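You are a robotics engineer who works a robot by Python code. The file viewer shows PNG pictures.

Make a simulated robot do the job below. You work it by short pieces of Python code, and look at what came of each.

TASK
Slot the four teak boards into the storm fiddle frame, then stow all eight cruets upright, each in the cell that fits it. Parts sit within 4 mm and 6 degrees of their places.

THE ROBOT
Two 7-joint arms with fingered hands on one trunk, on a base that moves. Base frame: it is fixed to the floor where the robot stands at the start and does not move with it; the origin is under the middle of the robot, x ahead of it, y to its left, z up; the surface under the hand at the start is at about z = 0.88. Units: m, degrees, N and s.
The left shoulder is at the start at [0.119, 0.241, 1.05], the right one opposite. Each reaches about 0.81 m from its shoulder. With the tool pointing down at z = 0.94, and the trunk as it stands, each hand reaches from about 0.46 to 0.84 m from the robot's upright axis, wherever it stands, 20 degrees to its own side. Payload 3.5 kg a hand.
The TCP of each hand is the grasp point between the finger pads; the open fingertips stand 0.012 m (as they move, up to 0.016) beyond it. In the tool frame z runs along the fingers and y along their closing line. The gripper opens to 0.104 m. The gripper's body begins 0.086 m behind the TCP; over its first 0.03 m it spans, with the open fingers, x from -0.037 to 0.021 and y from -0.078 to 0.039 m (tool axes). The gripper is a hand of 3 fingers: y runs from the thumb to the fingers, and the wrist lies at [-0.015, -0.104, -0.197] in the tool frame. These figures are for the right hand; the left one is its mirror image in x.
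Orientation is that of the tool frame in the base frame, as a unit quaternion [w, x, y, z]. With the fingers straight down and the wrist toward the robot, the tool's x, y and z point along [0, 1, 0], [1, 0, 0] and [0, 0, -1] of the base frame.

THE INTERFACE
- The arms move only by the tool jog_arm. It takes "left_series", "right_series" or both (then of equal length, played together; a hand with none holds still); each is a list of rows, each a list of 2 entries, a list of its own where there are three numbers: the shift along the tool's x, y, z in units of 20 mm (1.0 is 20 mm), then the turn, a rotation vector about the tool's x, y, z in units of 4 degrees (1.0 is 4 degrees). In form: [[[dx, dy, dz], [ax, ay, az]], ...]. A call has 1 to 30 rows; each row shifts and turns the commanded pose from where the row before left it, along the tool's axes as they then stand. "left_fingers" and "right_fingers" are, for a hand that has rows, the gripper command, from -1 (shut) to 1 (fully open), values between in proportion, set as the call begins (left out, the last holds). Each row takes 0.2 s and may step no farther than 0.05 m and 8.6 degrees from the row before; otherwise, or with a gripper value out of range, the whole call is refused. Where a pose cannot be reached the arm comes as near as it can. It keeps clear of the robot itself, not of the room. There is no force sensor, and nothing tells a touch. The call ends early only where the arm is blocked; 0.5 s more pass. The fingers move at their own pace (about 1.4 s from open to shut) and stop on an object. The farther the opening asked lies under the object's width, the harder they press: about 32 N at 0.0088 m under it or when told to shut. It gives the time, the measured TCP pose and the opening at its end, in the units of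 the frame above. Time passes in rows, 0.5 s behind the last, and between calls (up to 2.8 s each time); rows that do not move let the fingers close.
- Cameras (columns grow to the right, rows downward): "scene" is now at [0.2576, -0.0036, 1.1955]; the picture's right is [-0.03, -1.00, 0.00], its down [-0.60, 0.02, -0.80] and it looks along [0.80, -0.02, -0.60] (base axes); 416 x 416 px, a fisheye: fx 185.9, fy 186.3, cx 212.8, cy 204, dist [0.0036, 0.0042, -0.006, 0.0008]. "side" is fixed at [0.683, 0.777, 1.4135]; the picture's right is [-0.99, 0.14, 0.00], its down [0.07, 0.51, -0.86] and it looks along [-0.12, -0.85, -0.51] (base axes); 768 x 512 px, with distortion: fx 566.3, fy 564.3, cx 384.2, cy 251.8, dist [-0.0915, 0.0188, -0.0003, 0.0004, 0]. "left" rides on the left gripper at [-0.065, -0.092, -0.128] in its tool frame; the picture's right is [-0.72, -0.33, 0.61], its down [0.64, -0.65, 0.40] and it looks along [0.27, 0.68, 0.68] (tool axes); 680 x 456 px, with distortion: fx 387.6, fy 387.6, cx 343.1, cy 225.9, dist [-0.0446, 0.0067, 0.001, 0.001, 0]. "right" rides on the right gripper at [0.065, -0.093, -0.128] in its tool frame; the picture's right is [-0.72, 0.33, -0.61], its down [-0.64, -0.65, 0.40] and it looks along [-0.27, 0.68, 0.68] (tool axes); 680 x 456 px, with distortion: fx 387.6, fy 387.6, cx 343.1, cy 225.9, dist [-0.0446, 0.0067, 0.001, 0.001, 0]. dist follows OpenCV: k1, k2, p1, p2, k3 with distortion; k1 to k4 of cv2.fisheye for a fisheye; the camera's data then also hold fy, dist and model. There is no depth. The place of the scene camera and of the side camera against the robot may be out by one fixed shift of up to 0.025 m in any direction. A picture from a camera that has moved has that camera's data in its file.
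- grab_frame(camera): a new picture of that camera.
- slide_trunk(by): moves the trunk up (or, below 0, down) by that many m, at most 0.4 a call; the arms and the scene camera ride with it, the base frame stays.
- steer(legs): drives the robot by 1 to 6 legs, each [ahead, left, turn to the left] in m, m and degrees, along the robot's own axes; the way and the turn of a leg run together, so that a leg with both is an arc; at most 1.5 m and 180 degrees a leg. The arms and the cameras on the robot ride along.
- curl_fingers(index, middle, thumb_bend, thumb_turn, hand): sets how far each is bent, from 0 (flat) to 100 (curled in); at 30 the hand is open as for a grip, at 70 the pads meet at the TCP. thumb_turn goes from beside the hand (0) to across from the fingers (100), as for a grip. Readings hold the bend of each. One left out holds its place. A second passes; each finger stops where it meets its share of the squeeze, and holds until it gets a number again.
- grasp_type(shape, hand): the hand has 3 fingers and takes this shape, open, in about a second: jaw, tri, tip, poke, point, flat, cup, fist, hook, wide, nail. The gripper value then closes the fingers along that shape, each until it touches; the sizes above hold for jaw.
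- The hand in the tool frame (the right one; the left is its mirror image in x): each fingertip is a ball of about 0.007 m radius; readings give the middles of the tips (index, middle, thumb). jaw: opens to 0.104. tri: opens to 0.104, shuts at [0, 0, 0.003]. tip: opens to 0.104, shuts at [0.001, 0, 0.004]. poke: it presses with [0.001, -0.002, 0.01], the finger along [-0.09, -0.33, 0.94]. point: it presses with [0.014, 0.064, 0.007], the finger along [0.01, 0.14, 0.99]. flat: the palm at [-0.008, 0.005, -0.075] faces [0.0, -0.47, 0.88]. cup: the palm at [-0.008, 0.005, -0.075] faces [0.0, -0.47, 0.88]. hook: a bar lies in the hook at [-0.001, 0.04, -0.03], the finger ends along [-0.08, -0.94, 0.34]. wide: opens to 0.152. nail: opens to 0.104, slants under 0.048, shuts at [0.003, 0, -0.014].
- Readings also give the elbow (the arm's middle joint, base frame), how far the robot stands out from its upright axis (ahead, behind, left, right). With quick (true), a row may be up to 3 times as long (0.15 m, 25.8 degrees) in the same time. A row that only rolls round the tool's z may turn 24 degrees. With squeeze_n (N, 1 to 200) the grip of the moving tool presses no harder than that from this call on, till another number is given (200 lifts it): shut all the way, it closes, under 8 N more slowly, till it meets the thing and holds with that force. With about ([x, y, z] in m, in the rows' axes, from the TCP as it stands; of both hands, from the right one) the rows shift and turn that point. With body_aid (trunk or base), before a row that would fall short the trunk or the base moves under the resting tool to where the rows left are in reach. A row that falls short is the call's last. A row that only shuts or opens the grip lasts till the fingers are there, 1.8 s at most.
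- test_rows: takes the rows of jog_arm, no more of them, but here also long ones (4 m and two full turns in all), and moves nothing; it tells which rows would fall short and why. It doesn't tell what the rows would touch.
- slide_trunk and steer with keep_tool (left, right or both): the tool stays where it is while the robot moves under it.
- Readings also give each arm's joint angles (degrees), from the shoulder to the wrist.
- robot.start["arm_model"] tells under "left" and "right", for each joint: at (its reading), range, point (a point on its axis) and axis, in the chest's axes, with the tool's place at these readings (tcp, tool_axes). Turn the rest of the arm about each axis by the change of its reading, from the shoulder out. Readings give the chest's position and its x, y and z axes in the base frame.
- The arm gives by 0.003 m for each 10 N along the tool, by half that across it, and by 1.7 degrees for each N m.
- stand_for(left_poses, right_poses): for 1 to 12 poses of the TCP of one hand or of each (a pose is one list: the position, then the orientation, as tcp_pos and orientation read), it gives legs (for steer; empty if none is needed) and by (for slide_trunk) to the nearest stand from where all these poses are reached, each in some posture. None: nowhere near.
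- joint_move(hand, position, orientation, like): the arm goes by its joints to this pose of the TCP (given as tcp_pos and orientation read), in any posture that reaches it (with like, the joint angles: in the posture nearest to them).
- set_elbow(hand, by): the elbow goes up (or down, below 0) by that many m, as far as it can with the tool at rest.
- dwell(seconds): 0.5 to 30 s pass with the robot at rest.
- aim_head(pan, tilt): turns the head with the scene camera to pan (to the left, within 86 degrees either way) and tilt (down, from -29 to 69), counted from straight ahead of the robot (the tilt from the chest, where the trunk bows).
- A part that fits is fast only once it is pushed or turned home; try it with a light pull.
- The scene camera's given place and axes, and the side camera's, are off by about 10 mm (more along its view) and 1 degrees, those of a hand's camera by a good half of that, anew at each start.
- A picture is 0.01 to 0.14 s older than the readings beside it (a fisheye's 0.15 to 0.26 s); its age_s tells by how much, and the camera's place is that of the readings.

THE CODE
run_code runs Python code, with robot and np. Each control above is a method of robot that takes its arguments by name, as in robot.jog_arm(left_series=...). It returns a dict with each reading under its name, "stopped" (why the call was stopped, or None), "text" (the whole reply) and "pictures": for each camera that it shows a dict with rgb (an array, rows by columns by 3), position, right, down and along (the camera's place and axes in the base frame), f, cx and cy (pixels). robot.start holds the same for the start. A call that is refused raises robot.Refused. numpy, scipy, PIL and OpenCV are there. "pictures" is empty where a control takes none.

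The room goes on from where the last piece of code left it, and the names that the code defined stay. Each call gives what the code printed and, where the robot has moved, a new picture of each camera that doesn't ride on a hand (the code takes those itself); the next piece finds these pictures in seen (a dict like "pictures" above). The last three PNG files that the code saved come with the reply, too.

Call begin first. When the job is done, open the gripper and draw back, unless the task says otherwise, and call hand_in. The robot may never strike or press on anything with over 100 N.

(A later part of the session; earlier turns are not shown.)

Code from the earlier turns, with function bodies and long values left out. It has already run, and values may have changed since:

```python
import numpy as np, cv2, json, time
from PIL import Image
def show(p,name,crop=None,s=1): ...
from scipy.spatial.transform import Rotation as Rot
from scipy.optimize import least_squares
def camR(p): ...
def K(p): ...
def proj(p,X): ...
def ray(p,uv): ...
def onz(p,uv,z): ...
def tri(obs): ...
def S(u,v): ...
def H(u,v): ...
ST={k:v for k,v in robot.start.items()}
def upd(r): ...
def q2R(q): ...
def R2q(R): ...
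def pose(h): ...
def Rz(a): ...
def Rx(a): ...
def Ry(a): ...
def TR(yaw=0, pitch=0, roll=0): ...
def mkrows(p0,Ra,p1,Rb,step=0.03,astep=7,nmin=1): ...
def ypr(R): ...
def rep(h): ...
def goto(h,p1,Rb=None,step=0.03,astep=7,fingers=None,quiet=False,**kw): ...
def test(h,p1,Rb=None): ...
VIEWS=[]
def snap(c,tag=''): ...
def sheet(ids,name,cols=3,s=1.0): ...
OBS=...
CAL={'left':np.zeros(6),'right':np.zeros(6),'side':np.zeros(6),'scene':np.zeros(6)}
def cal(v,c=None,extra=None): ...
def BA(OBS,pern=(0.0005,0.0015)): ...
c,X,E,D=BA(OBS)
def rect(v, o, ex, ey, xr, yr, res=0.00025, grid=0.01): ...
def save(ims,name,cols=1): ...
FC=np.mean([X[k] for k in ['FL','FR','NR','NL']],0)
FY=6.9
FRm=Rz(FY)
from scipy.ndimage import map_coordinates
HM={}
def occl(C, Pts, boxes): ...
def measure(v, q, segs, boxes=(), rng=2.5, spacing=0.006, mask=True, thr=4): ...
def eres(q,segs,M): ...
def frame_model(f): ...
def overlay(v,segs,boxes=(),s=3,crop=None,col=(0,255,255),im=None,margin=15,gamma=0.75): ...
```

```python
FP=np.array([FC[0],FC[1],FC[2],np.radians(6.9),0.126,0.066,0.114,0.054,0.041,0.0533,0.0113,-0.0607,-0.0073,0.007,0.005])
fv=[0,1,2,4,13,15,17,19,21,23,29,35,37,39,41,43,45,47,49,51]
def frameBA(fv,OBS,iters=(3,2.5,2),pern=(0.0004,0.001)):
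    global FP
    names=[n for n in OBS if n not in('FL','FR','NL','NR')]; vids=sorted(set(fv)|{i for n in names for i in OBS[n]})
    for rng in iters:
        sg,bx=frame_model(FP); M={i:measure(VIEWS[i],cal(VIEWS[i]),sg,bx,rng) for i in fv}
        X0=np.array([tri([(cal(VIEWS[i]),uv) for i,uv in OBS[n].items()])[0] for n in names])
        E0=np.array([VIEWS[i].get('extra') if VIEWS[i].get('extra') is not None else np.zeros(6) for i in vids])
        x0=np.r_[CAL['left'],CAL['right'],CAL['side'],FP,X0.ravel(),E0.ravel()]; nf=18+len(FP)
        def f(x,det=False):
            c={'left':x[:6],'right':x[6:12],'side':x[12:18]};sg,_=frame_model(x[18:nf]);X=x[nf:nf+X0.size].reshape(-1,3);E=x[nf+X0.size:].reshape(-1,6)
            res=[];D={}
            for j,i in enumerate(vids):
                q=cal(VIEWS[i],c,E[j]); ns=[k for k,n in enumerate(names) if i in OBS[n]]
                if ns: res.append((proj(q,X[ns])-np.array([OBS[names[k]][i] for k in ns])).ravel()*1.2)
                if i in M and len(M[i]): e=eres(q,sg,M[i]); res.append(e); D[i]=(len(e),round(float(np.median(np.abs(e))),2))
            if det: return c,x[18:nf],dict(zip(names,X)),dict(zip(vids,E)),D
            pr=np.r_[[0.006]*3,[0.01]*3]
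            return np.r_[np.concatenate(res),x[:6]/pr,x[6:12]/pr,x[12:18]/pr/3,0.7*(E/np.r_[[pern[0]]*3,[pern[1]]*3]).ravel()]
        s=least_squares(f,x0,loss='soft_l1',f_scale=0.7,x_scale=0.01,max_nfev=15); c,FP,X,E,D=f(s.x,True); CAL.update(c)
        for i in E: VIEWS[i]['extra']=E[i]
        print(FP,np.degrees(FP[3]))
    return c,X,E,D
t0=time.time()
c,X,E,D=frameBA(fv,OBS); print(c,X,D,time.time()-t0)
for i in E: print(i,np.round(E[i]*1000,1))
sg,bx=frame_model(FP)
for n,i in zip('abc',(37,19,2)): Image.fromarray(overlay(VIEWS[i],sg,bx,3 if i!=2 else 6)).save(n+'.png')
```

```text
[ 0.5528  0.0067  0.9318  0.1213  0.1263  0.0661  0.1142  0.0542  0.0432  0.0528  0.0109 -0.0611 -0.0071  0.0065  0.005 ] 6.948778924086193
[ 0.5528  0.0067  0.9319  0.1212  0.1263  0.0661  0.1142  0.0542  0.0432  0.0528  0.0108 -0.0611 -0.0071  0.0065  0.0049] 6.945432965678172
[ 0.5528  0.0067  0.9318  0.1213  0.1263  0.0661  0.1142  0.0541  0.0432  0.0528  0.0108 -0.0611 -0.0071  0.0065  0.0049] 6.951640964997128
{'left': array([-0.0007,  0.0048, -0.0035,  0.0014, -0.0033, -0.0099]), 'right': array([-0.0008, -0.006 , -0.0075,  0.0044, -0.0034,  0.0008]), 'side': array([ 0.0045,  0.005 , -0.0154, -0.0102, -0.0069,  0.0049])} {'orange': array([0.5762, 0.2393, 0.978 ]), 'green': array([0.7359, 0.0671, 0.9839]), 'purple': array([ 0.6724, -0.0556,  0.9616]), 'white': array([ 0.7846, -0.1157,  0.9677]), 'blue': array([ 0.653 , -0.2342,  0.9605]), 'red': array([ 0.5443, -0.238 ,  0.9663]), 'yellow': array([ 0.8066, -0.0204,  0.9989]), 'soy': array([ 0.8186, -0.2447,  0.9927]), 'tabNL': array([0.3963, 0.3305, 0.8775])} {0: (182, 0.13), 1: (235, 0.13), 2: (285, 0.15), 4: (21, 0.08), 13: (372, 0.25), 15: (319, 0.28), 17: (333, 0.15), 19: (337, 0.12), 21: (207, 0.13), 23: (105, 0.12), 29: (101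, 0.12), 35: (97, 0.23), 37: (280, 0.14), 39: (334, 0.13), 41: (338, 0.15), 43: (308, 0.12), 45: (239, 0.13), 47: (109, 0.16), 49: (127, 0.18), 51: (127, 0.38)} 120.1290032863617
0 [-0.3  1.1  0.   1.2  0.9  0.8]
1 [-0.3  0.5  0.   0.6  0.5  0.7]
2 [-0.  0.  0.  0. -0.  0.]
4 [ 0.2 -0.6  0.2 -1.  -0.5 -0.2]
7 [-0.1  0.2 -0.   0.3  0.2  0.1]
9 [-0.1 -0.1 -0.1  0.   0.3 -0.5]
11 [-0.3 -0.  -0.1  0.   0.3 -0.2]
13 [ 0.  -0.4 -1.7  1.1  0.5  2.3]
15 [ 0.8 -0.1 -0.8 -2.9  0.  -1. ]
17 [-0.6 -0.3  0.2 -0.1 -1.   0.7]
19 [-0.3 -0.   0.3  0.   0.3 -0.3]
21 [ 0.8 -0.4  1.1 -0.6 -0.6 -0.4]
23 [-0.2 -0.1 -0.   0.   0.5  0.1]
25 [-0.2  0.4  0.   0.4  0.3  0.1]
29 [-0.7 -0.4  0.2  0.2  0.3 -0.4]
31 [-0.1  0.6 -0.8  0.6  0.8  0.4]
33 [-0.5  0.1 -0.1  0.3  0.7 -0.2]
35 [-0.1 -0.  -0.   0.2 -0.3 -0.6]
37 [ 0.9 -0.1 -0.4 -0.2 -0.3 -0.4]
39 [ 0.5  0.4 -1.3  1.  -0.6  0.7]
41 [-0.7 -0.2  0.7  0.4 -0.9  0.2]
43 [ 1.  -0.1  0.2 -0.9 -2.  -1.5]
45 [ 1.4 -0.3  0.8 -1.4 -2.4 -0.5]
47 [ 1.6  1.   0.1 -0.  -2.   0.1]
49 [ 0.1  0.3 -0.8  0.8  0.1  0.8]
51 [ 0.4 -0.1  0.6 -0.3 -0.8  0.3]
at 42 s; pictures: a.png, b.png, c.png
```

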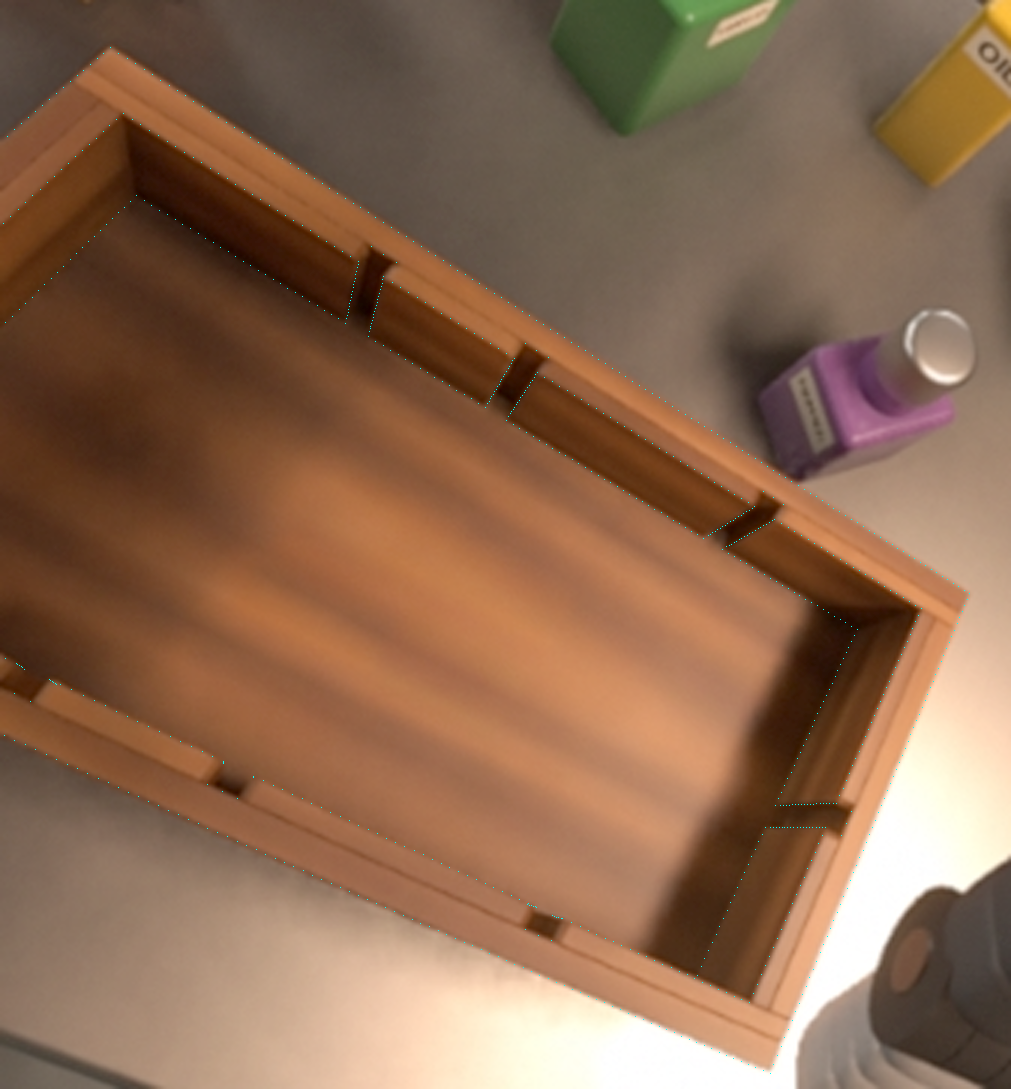

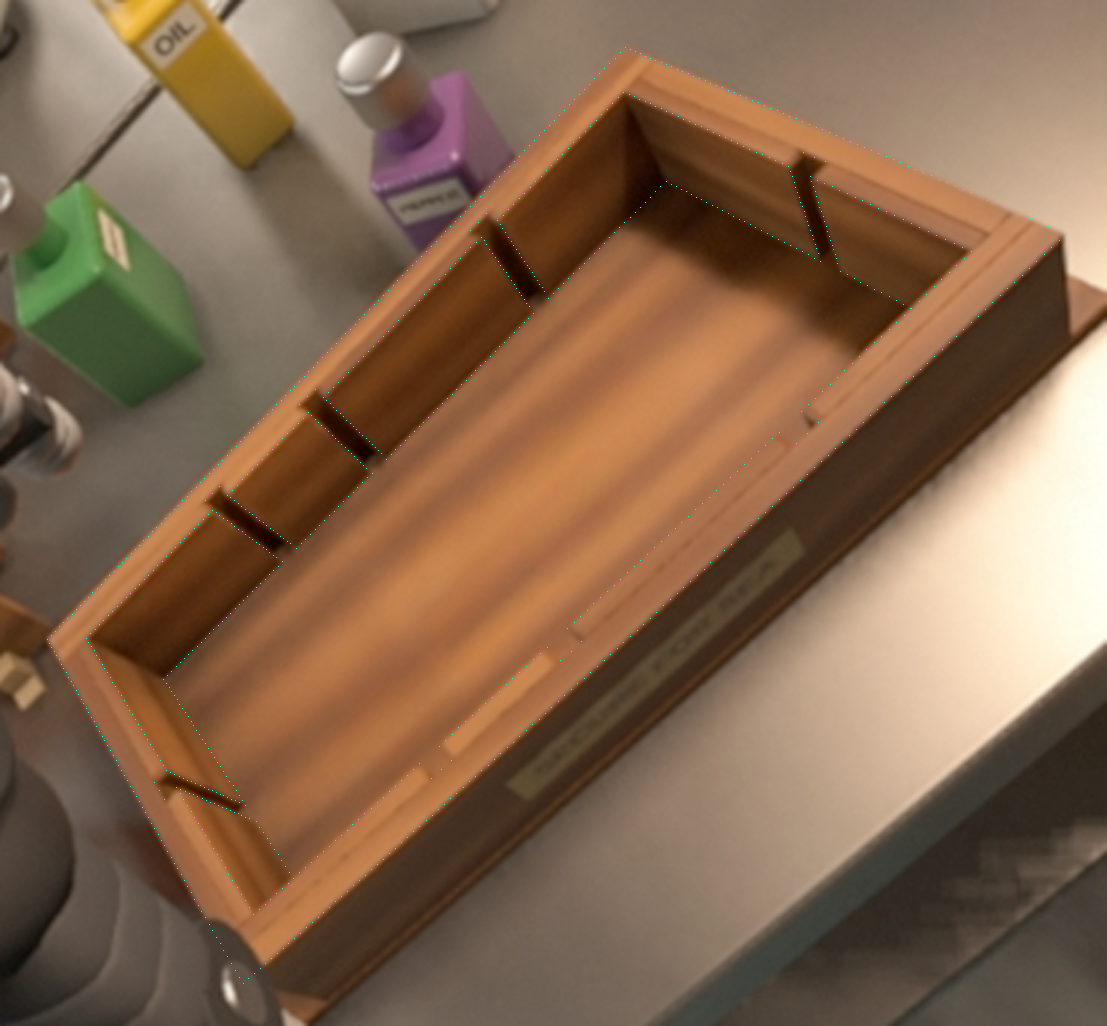

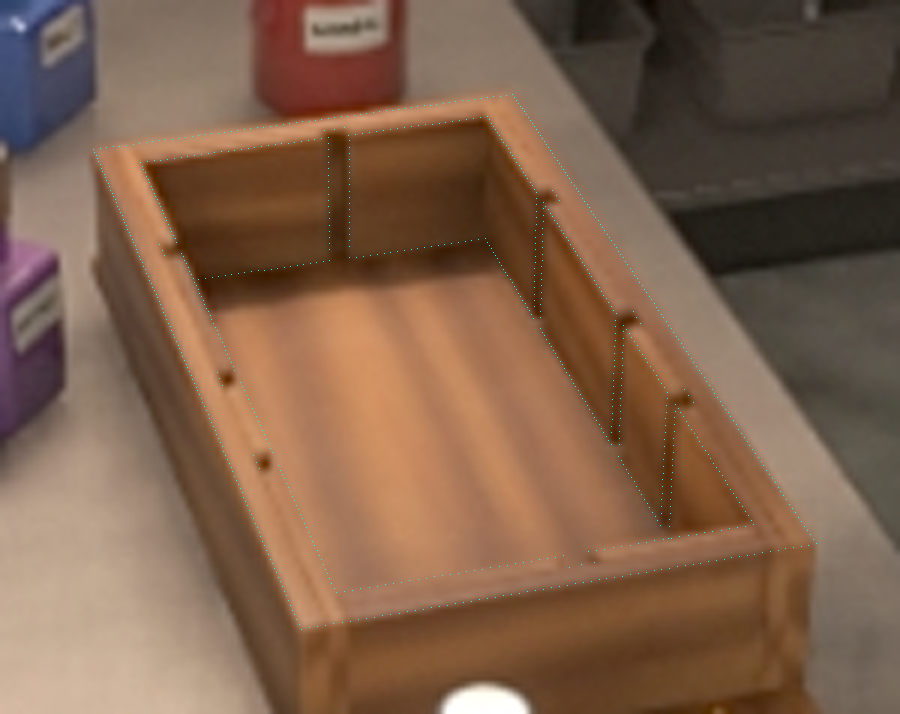

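```python
V=lambda i: cal(VIEWS[i])
print(tri([(V(7),(351,243)),(V(49),(158,20)),(V(25),(393,153)),(V(9),(311,272)),(V(2),S(192,1000))]))
print(tri([(V(7),(525,70)),(V(49),(327,184)),(V(25),(632,200)),(V(9),(487,81)),(V(2),S(160,565))]))
for nm,ids in zip('ab',[(9,25),(49,7)]):
    save([rect(VIEWS[i],[0.71,0.22,0.925],[0,-1,0],[1,0,0],(-0.14,0.14),(-0.11,0.11),res=0.0003) for i in ids],nm)
```

```text
(array([0.7777, 0.3538, 0.9242]), [array([0.4, 4.5]), array([3.6, 0.3]), array([ 1.1, -0.8]), array([-0.7,  0.4]), array([ 0.5, -1. ])])
(array([0.808 , 0.12  , 0.9234]), [array([-0.8, -0.1]), array([-0.1, -1.8]), array([0. , 3.8]), array([1.7, 0.1]), array([-1.3, -0.2])])
at 42 s; pictures: a.png, b.png
```

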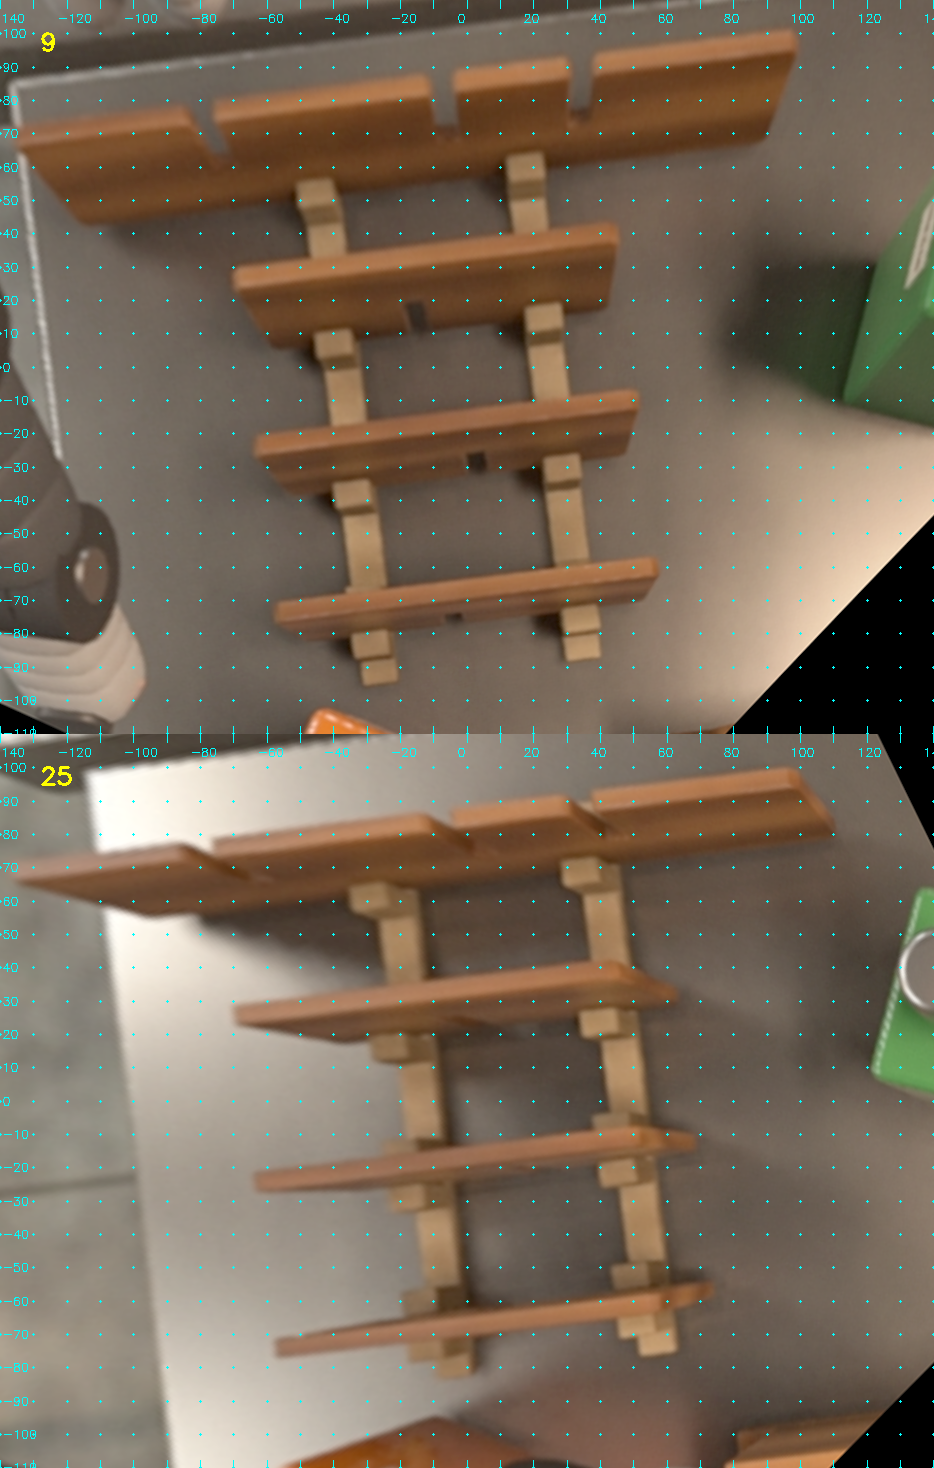

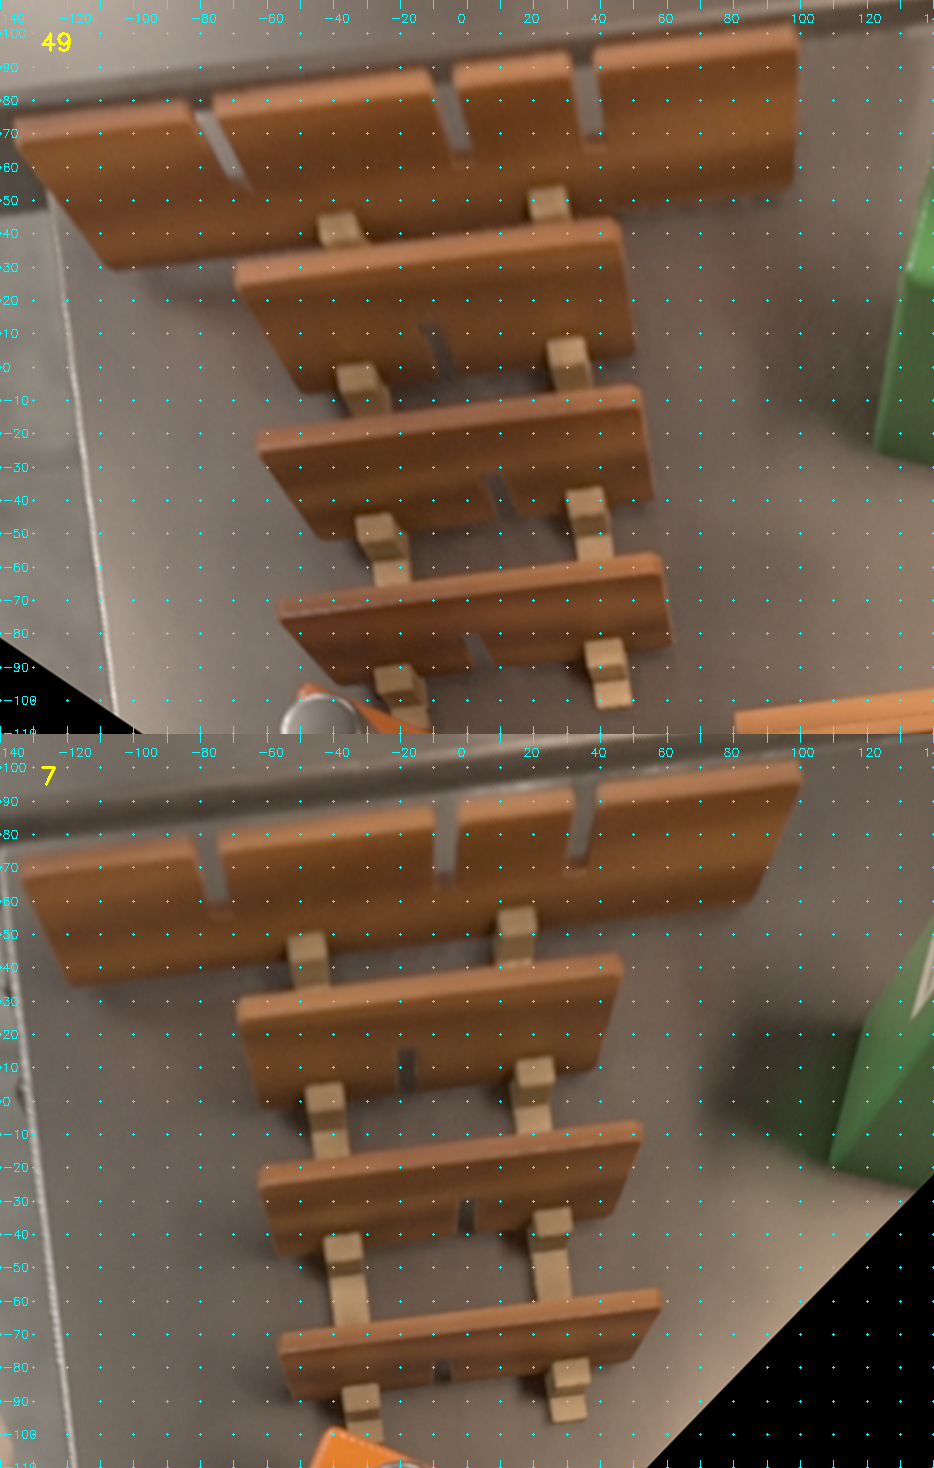

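```python
def board_local(L,Hh,T,notches,nw,nd,top):
    # local: x thickness, y length, z up, origin at middle of top edge
    ys=[-L/2]+[y for n in sorted(notches) for y in(n-nw/2,n+nw/2)]+[L/2]
    z0,z1=(0,-Hh) if top else(-Hh,0); zn=-nd if top else -Hh+nd
    pl=[(ys[0],z0)]
    for j in range(1,len(ys)-1,2): pl+=[(ys[j],z0),(ys[j],zn),(ys[j+1],zn),(ys[j+1],z0)]
    pl+=[(ys[-1],z0),(ys[-1],z1),(ys[0],z1)]
    sg=[]
    for k in range(len(pl)):
        a,b=pl[k],pl[(k+1)%len(pl)]
        for x in(-T/2,T/2): sg.append([(x,*a),(x,*b)])
        sg.append([(-T/2,*a),(T/2,*a)])
    bx=[(np.array([0,0,(zn+z1)/2]),(T/2,L/2,abs(zn-z1)/2+0.0003))]+[(np.array([0,(ys[j]+ys[j+1])/2,-Hh/2]),(T/2,(ys[j+1]-ys[j])/2,Hh/2)) for j in range(0,len(ys),2)]
    return np.array(sg,float),bx
def place(loc,o,R_):
    sg,bx=loc; return sg@R_.T+o,[(o+R_@c_,R_,hf) for c_,hf in bx]
def rack_model(x):
    Ll,Ls,Hh,T,n1,n2,n3,ns,nw,nd,nd2=x[:11]; sgs=[];bxs=[]
    for k in range(4):
        cx,cy,cz,yaw,lean=x[11+5*k:16+5*k]
        loc=board_local(Ll,Hh,T,[n1,n2,n3],nw,nd,True) if k==0 else board_local(Ls,Hh,T,[ns*[0,1,-1,1][k]],nw,nd2,False)
        s_,b_=place(loc,np.array([cx,cy,cz]),Rz(np.degrees(yaw))@Ry(np.degrees(lean))); sgs.append(s_);bxs+=b_
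    return np.concatenate(sgs),bxs
def fit(model,x0,vids,rngs=(4,3,2,2),prior=None,pern=(0.0006,0.0012),extra_boxes=(),free=None,spacing=0.005,masks=None,verbose=True,withframe=False):
    x=np.array(x0,float); free=np.arange(len(x)) if free is None else np.array(free); xp=x.copy()
    E=np.array([VIEWS[i].get('extra') if VIEWS[i].get('extra') is not None else np.zeros(6) for i in vids]); Ep=E.copy()
    fixed=np.array([VIEWS[i].get('fixed',False) for i in vids])
    for j in range(len(vids)):
        if not fixed[j]: Ep[j]=0
    sig=np.array([np.r_[[pern[0]]*3,[pern[1]]*3]*(0.2 if fx else 1) for fx in fixed])
    for rng in rngs:
        sg,bx=model(x); M=[measure(VIEWS[i],cal(VIEWS[i],None,E[j]),sg,list(bx)+list(extra_boxes),rng,spacing,mask=(masks or {}).get(i,True)) for j,i in enumerate(vids)]
        def f(z,det=False):
            xx=x.copy(); xx[free]=z[:len(free)]; EE=z[len(free):].reshape(-1,6); sg,_=model(xx)
            res=[eres(cal(VIEWS[i],None,EE[j]),sg,M[j]) if len(M[j]) else np.zeros(0) for j,i in enumerate(vids)]
            if det: return xx,EE,{i:(len(e),round(float(np.median(np.abs(e))),2) if len(e) else None) for i,e in zip(vids,res)}
            return np.r_[np.concatenate(res),((EE-Ep)/sig).ravel(),((xx-xp)/prior if prior is not None else [])]
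        s=least_squares(f,np.r_[x[free],E.ravel()],loss='soft_l1',f_scale=0.7,x_scale=0.01,max_nfev=10); x,E,D=f(s.x,True)
    if verbose: print(D)
    return x,dict(zip(vids,E))
for i in fv: VIEWS[i]['fixed']=VIEWS[i]['cam']=='side'
y_=np.radians(7.2)
RP=np.r_[0.2345,0.115,0.041,0.005,0.0615,-0.0108,-0.0528,0.007,0.007,0.021,0.021, 0.7945,0.238,0.9255,y_,0, 0.744,0.232,0.9255,y_,0, 0.694,0.226,0.9255,y_,0, 0.644,0.2195,0.9255,y_,0]
RP,E=fit(rack_model,RP,[0,4,7,9,11,23,25,47,49,2],rngs=(3,2.5,2))
print(RP[:11]); print(RP[11:].reshape(4,5)); print(np.degrees(RP[11:].reshape(4,5)[:,3:]))
for i in E: VIEWS[i]['extra']=E[i]; print(i,np.round(E[i]*1000,1))
sg,bx=rack_model(RP)
for n,i in zip('abc',(7,49,25)): Image.fromarray(overlay(VIEWS[i],sg,bx,4)).save(n+'.png')
```

```text
{0: (408, 0.22), 4: (410, 0.17), 7: (386, 0.15), 9: (410, 0.16), 11: (411, 0.22), 23: (367, 0.2), 25: (422, 0.2), 47: (427, 0.21), 49: (443, 0.17), 2: (411, 0.29)}
[ 0.2356  0.1149  0.0437  0.006   0.0611 -0.0109 -0.0529  0.0069  0.007   0.0169  0.0228]
[[ 0.7926  0.2375  0.927   0.1216 -0.0111]
 [ 0.7426  0.2315  0.9273  0.1204 -0.0127]
 [ 0.693   0.2255  0.9271  0.1219 -0.0022]
 [ 0.6431  0.2194  0.9274  0.1208 -0.0025]]
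[[ 6.9646 -0.6341]
 [ 6.9012 -0.7255]
 [ 6.9842 -0.1244]
 [ 6.9194 -0.1408]]
0 [-0.7  0.8 -0.3  1.8  0.5  1.1]
4 [ 0.1 -0.7  0.1 -0.6 -0.5 -0.4]
7 [-0.1  0.2 -0.1  0.7  0.4  0.4]
9 [ 0.  -0.6  0.3 -0.   0.9 -1.8]
11 [-0.2 -0.3 -0.2  0.6  0.6  0.3]
23 [-0.2 -0.4  0.5  0.1  2.1 -0.7]
25 [ 0.3  0.1 -0.  -0.2  0.3  0.8]
47 [ 1.2  0.4  0.   1.2 -2.6 -0.4]
49 [-0.   0.6 -0.7  0.1  0.4 -0.4]
2 [ 0.   0.   0.   0.  -0.1  0. ]
at 42 s; pictures: a.png, b.png, c.png
```

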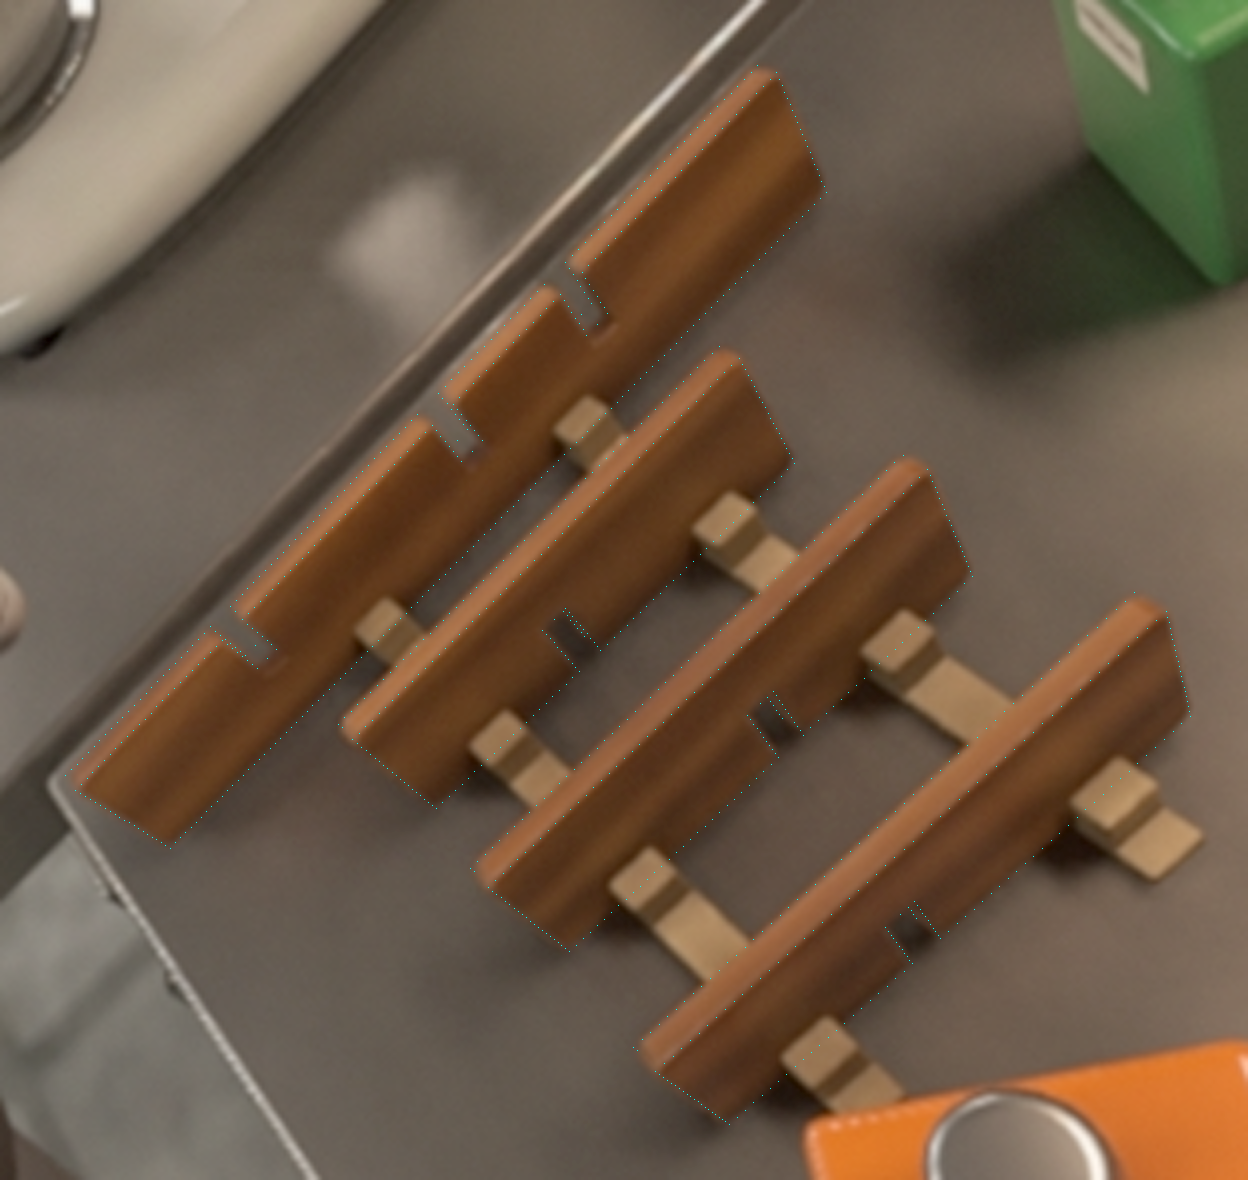

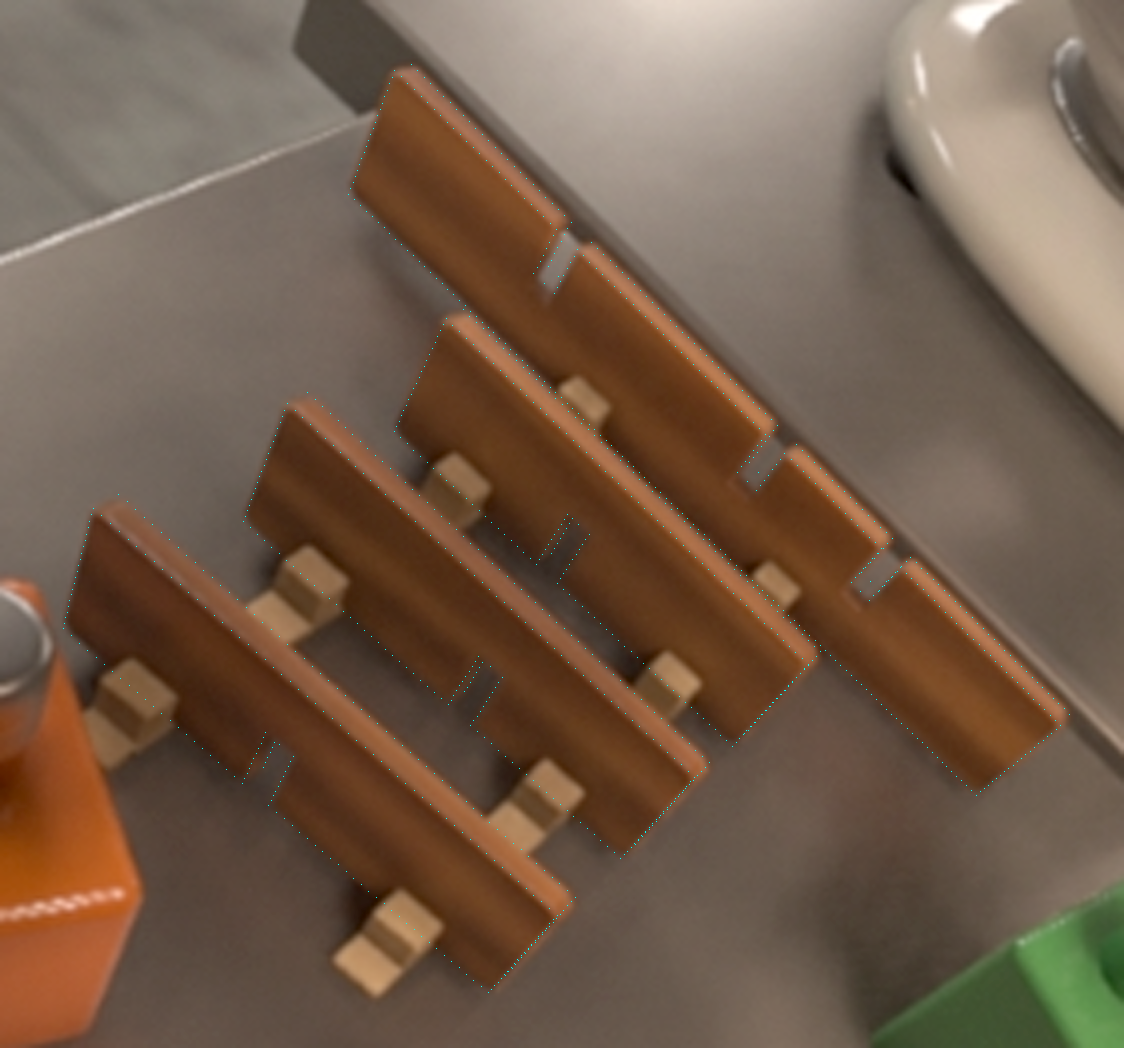

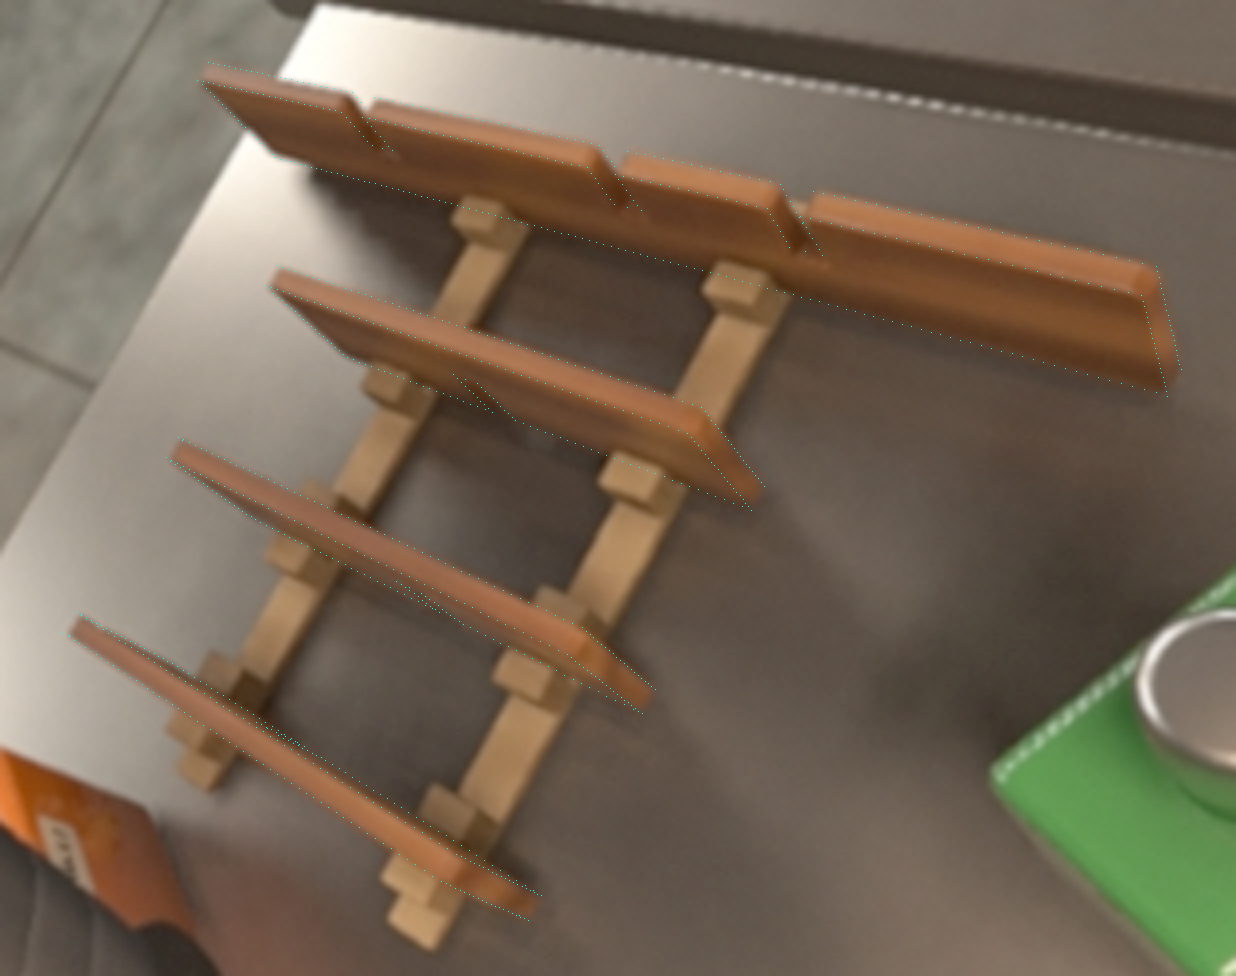

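```python
def P7(p,R): return [float(a) for a in p]+R2q(R)
FO=FP[:3].copy(); FYAW=np.degrees(FP[3]); FRm=Rz(FYAW)
def F(v,u,z=0): return FO+FRm@np.array([v,u,z])
pick=np.array([0.7926,0.2375,0.912]); plc=F(-0.0071,0,-0.014)
up=np.array([0,0,0.07])
for name,poses in {'pick':[P7(pick,TR(7)),P7(pick+up,TR(7))],'place187':[P7(plc,TR(187)),P7(plc+up,TR(187))],'both':[P7(pick,TR(7)),P7(pick+up,TR(7)),P7(plc,TR(187)),P7(plc+up,TR(187))],'pick187':[P7(pick,TR(187))]}.items():
    for h in('left','right'):
        try:
            r=robot.stand_for(**{h+'_poses':poses}); print(name,h,r['text'])
        except Exception as e: print(name,h,'ERR',e)
```

```text
pick left legs: [[0.15, 0.0, 0.0]]
by: 0.0
pick right legs: [[0.15, 0.15, 0.0], [0.0, 0.0, 15.0]]
by: 0.0
place187 left legs: [[0.15, -0.075, 0.0]]
by: 0.0
place187 right legs: [[0.15, 0.075, 0.0]]
by: 0.0
both left legs: [[0.15, 0.0, 0.0]]
by: 0.0
both right legs: [[0.15, 0.15, 0.0], [0.0, 0.0, 15.0]]
by: 0.0
pick187 left legs: [[0.225, 0.075, 0.0], [0.0, 0.0, -30.0]]
by: 0.1
pick187 right legs: [[0.375, 0.6, 0.0]]
by: 0.0
at 42 s; pictures: scene, side
```

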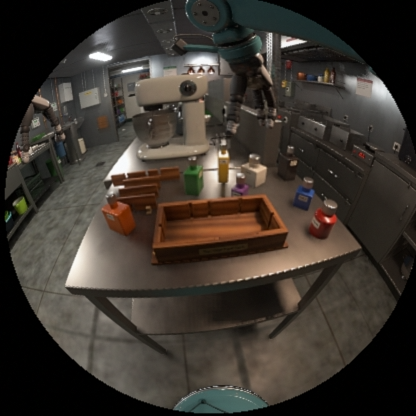

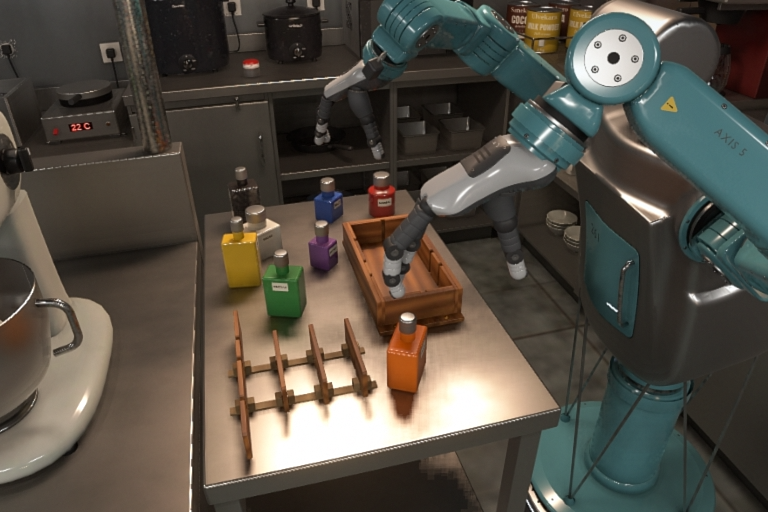

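```python
print('knob',tri([(V(2),(22,160)),(V(3),(188,89)),(V(17),(70,71))]))
print('mixer base tip',onz(V(7),[(310,140),(350,127),(400,85),(450,30)],0.89))
print('pole base',tri([(V(2),(157,152)),(V(1),H(650,190)),(V(35),(492,122))]))
print('splash corner',tri([(V(2),(183,143)),(V(1),H(622,193)),(V(35),(477,135))]))
def ony(p,uv,y):
    d=ray(p,uv); t=(y-p['position'][1])/d[:,1]; return p['position']+d*t[:,None]
for y in(0,0.08): print('chest front',ony(V(2),[(578,150),(583,300),(620,320),(650,378)],y))
print('base front',ony(V(3),[(220,386)],0), onz(V(3),[(220,386),(215,330)],0.25), onz(V(2),[(528,470)],0.25))
print('table front', onz(V(2),[(559,410),(407,191)],0.878))
r=upd(robot.dwell(seconds=1)); rep('left'); rep('right')
```

```text
knob (array([1.0465, 0.0888, 1.1681]), [array([-2.5, -3.4]), array([-4.3,  1.4]), array([  6.6, -10.1])])
mixer base tip [[1.032  0.3523 0.89  ]
 [0.9831 0.2903 0.89  ]
 [0.9734 0.2032 0.89  ]
 [0.9861 0.1105 0.89  ]]
pole base (array([ 0.9584, -0.2079,  1.0566]), [array([-1.3, -2. ]), array([-2.8, -0.6]), array([0.4, 3.2])])
splash corner (array([ 0.9003, -0.1832,  1.0703]), [array([1.6, 2.4]), array([ 4.4, -1.3]), array([-2. , -1.2])])
chest front [[ 0.2598  0.      1.0915]
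 [ 0.1955  0.      0.7886]
 [ 0.1056  0.      0.7293]
 [-0.0069  0.      0.5547]]
chest front [[0.3022 0.08   1.1243]
 [0.2444 0.08   0.852 ]
 [0.1636 0.08   0.7986]
 [0.0624 0.08   0.6417]]
base front [[0.2637 0.     1.3106]] [[ 0.2073 -0.0332  0.25  ]
 [ 0.496  -0.0215  0.25  ]] [[ 0.2178 -0.033   0.25  ]]
table front [[ 0.3967  0.3309  0.878 ]
 [ 0.4741 -0.3365  0.878 ]]
left [0.551  0.3619 1.1209] ypr [ 0.   0.1 -0.2] w 0.1037 J [151.1, 61.5, -96.0, 91.8, 93.7, -90.2, 30.2] t 42.6
right [ 0.6184 -0.0573  1.0976] ypr [-44.7   0.1   0.1] w 0.1038 J [144.6, -1.6, -103.4, 54.6, 91.0, -105.1, 91.4] t 42.6
at 43 s; pictures: scene, side
```

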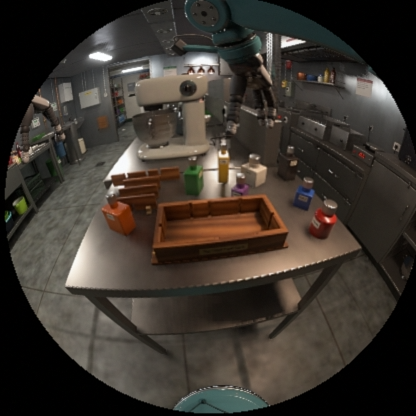

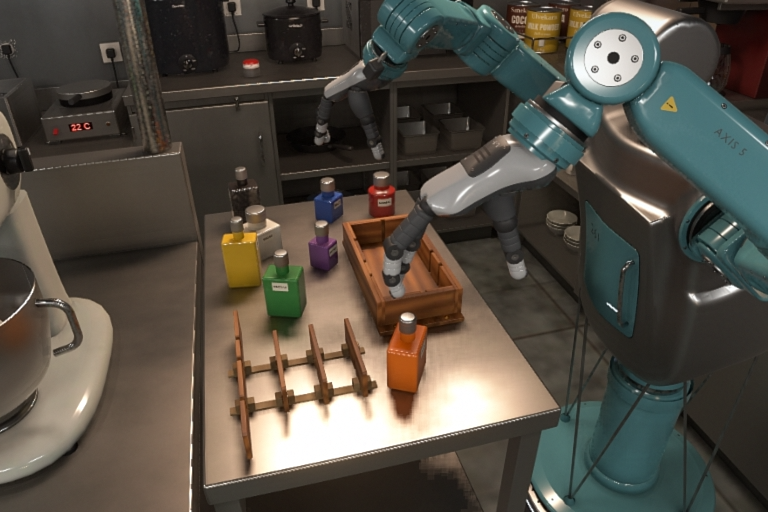

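```python
goto('right',[0.50,-0.36,1.12],TR(0))
for k in range(3): upd(robot.dwell(seconds=0.5)); rep('right')
for k in range(3): upd(robot.jog_arm(right_series=[[[0,0,0],[0,0,0]]])); rep('right')
r=upd(robot.steer(legs=[[0.14,0,0]])); print(r['text'])
```

```text
right [ 0.5012 -0.3594  1.1195] ypr [ 0.2 -0.2  0.3] w 0.1038 J [151.7, 68.1, -91.6, 102.3, 94.8, -95.4, 34.4] t 45.3
right [ 0.5007 -0.3594  1.1198] ypr [ 0.  -0.2  0.1] w 0.1038 J [151.7, 68.0, -91.7, 102.3, 94.7, -95.5, 34.6] t 45.8
right [ 0.5008 -0.3593  1.1198] ypr [ 0.  -0.2  0.1] w 0.1038 J [151.7, 68.0, -91.7, 102.3, 94.7, -95.4, 34.6] t 46.3
right [ 0.5008 -0.3593  1.1198] ypr [ 0.  -0.2  0.1] w 0.1038 J [151.7, 67.9, -91.7, 102.3, 94.7, -95.4, 34.6] t 46.8
right [ 0.5008 -0.3593  1.1198] ypr [ 0.  -0.2  0.1] w 0.1038 J [151.7, 68.0, -91.7, 102.3, 94.7, -95.4, 34.6] t 47.1
right [ 0.5008 -0.3593  1.1198] ypr [ 0.  -0.2  0.1] w 0.1038 J [151.7, 68.0, -91.7, 102.3, 94.7, -95.4, 34.6] t 47.4
right [ 0.5008 -0.3593  1.1198] ypr [ 0.  -0.2  0.1] w 0.1038 J [151.7, 68.0, -91.7, 102.3, 94.7, -95.4, 34.6] t 47.7
time_s: 49.3
left_tcp_pos: [0.6907, 0.3611, 1.1205]
left_orientation: [0.002, 0.707, 0.707, -0.001]
left_grip_width: 0.1037
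left_shape: jaw
left_bend: [30.0, 30.0, 30.0, 97.0]
left_fingertips: [[-0.0064, 0.0575, 0.0024], [0.0108, 0.0594, 0.0042], [0.0003, -0.0591, 0.0027]]
left_joint angles: [150.3, 61.7, -96.3, 92.2, 93.4, -89.4, 30.4]
left_elbow: [0.3824, 0.492, 1.1643]
right_tcp_pos: [0.6385, -0.3605, 1.1192]
right_orientation: [-0.002, 0.707, 0.707, -0.001]
right_grip_width: 0.1038
right_shape: jaw
right_bend: [30.0, 30.0, 30.0, 97.0]
right_fingertips: [[0.0064, 0.0579, 0.0029], [-0.0115, 0.059, 0.0037], [0.0005, -0.0588, 0.0021]]
right_joint angles: [151.7, 68.0, -91.7, 102.3, 94.7, -95.4, 34.6]
right_elbow: [0.3538, -0.5084, 1.1455]
trunk travel left (down, up): [-0.148, 0.606]
robot x, y, heading: [0.1423, -0.0024, -0.1]
stands out: [0.628, 0.24, 0.558, 0.574]
chest position: [0.2401, 0.0003, 1.0538]
chest axes: [[0.9599, 0.0, -0.2803], [0.0, 1.0, 0.0], [0.2803, 0.0, 0.9599]]
head pan, tilt: [-1.7, 37.1]
at 49 s; pictures: scene, side
```

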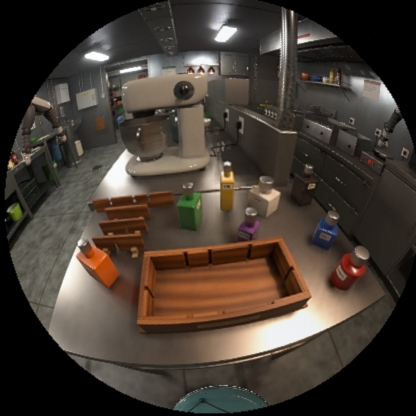

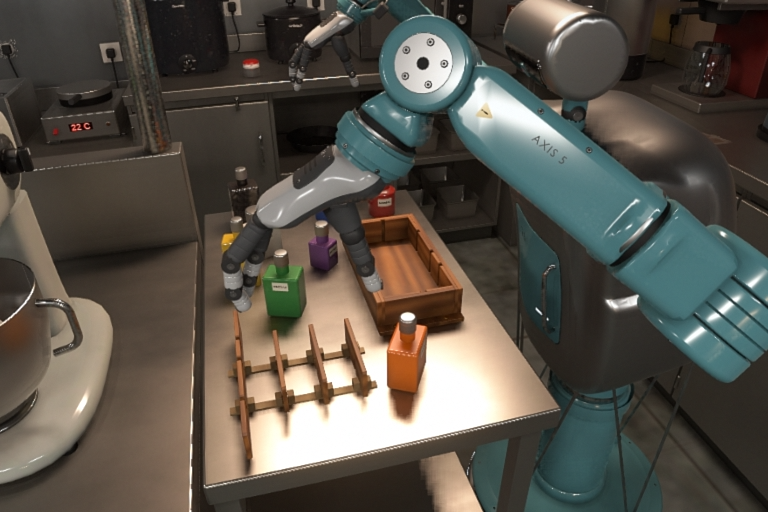

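```python
CMD={h:pose(h) for h in('left','right')}
def sync(h): CMD[h]=pose(h)
def pathrows(h,wps,step=0.03,astep=7):
    p0,Ra=CMD[h]; rows=[]
    for p1,Rb in wps:
        p1=np.array(p1,float); rows+=mkrows(p0,Ra,p1,Rb,step,astep); p0,Ra=p1,Rb
    return rows
def dev(h):
    p,R=pose(h); return (p-CMD[h][0])*1000, Rot.from_matrix(R@CMD[h][1].T).as_rotvec(degrees=True)
def rep(h):
    p,R=pose(h); d,a=dev(h); print(h,p,'ypr',np.round(ypr(R),1),'dev',np.round(d,1),np.round(a,1),'w',ST[h+'_grip_width'],'J',np.round(ST[h+'_joint angles']).astype(int).tolist())
def goto(h,p1=None,Rb=None,step=0.03,astep=7,fingers=None,quiet=False,via=(),pad=0,**kw):
    p1=CMD[h][0] if p1 is None else np.array(p1,float); Rb=CMD[h][1] if Rb is None else Rb
    rows=pathrows(h,list(via)+[(p1,Rb)],step,astep)+[[[0,0,0],[0,0,0]]]*pad; ok=True
    while rows:
        a={h+'_series':rows[:30]}; rows=rows[30:]
        if fingers is not None: a[h+'_fingers']=float(fingers)
        r=upd(robot.jog_arm(**a,**kw))
        if r.get('stopped'): ok=False; break
    if ok: CMD[h]=(p1,Rb)
    else: sync(h); print(r['text'][:600])
    if not quiet: rep(h)
    if not ok: raise RuntimeError('stopped')
    return r
def test(h,wps):
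    p0,Ra=CMD[h]; rows=[]
    rows=pathrows(h,wps,1.0,60)
    return robot.test_rows(**{h+'_series':rows})['text']
hi=np.array([0,0,0.13])
print(test('left',[(pick+hi,TR(7)),(pick,TR(7)),(pick+hi,TR(7)),([0.62,0.12,1.05],TR(-83)),(plc+hi,TR(-173)),(plc,TR(-173))]))
print(test('left',[(pick+hi,TR(7)),([0.62,0.0,1.05],TR(97)),(plc+hi,TR(187)),(plc,TR(187))]))
```

```text
every row is in reach
left fingertips at the last pose, as now bent (base frame): [[0.487, 0.005, 0.914], [0.488, -0.012, 0.913], [0.604, 0.013, 0.915]]
left hand would fall short: row 4, 5, 6 (row 4: joint 2, 6 at its end (1 is at the shoulder); short by 0.031 m and 37.0 degrees; another posture of the arm reaches the last pose; with body_aid the robot looks for a place from which the rows are in reach)
left fingertips at the last pose, as now bent (base frame): [[0.487, 0.005, 0.914], [0.488, -0.012, 0.913], [0.604, 0.013, 0.915]]
at 49 s; pictures: scene, side
```

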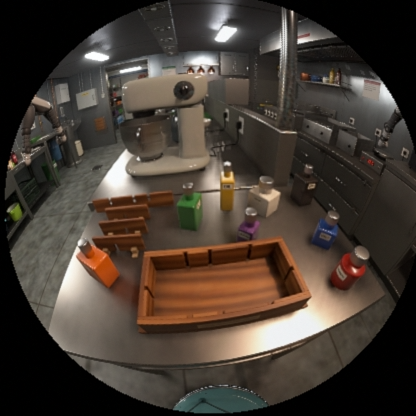

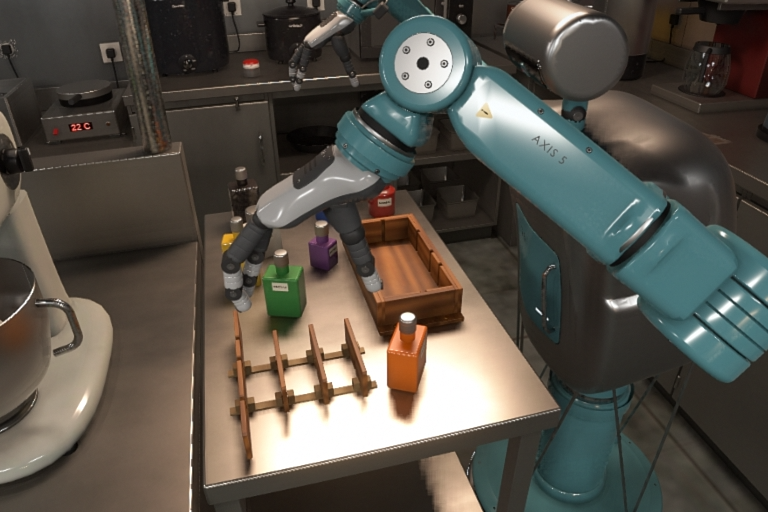

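```python
def G(w): return float(np.clip(2*w/0.104-1,-1,1))
new=[]
goto('left',[0.70,0.25,1.06],TR(7)); new.append(snap('left')['id'])
goto('left',[0.66,0.19,1.06],TR(-40)); new.append(snap('left')['id'])
goto('left',[0.62,0.12,1.05],TR(-83)); new.append(snap('left')['id'])
goto('left',[0.58,0.06,1.05],TR(-128)); new.append(snap('left')['id'])
goto('left',plc+hi,TR(-173)); new.append(snap('left')['id'])
goto('left',plc+[0,0,0.07],TR(-173),fingers=G(0.02),pad=4); new.append(snap('left')['id']); print(ST['left_fingertips'],ST['left_bend'],ST['left_elbow'])
sheet(new,'a',2)
print(new)
```

```text
left [0.6987 0.2487 1.0599] ypr [6.9 0.2 0.1] dev [-1.3 -1.3 -0.1] [ 0.1 -0.2 -0.1] w 0.1037 J [144, 52, -99, 107, 86, -86, 61]
left [0.6584 0.1898 1.0593] ypr [-39.9   0.    0.4] dev [-1.6 -0.2 -0.7] [ 0.2 -0.3  0.1] w 0.1037 J [139, 55, -90, 107, 106, -74, 17]
left [0.6206 0.1189 1.0506] ypr [-83.2   0.    0.1] dev [ 0.6 -1.1  0.6] [ 0.  -0.1 -0.2] w 0.1037 J [130, 46, -82, 101, 126, -76, -22]
left [0.5803 0.0603 1.0484] ypr [-128.2   -0.     0.4] dev [ 0.3  0.3 -1.6] [-0.2 -0.3 -0.2] w 0.1037 J [122, 27, -75, 88, 137, -92, -56]
left [0.5459 0.0044 1.0465] ypr [-173.    -0.1   -0.2] dev [ 0.1 -1.4 -1.3] [ 0.2 -0.1 -0. ] w 0.1037 J [120, 5, -72, 74, 139, -114, -84]
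left [0.5449 0.0045 0.9881] ypr [-172.9   -0.2   -0.2] dev [-0.9 -1.3  0.3] [ 0.2 -0.2  0.1] w 0.0203 J [116, 8, -76, 81, 136, -107, -85]
[[-0.0064, 0.0133, 0.003], [0.0111, 0.015, 0.0032], [-0.0003, -0.0133, 0.0018]] [67.0, 64.0, 62.0, 100.0] [0.5591, 0.2547, 1.1017]
[53, 54, 55, 56, 57, 58]
at 60 s; pictures: scene, side, a.png
```

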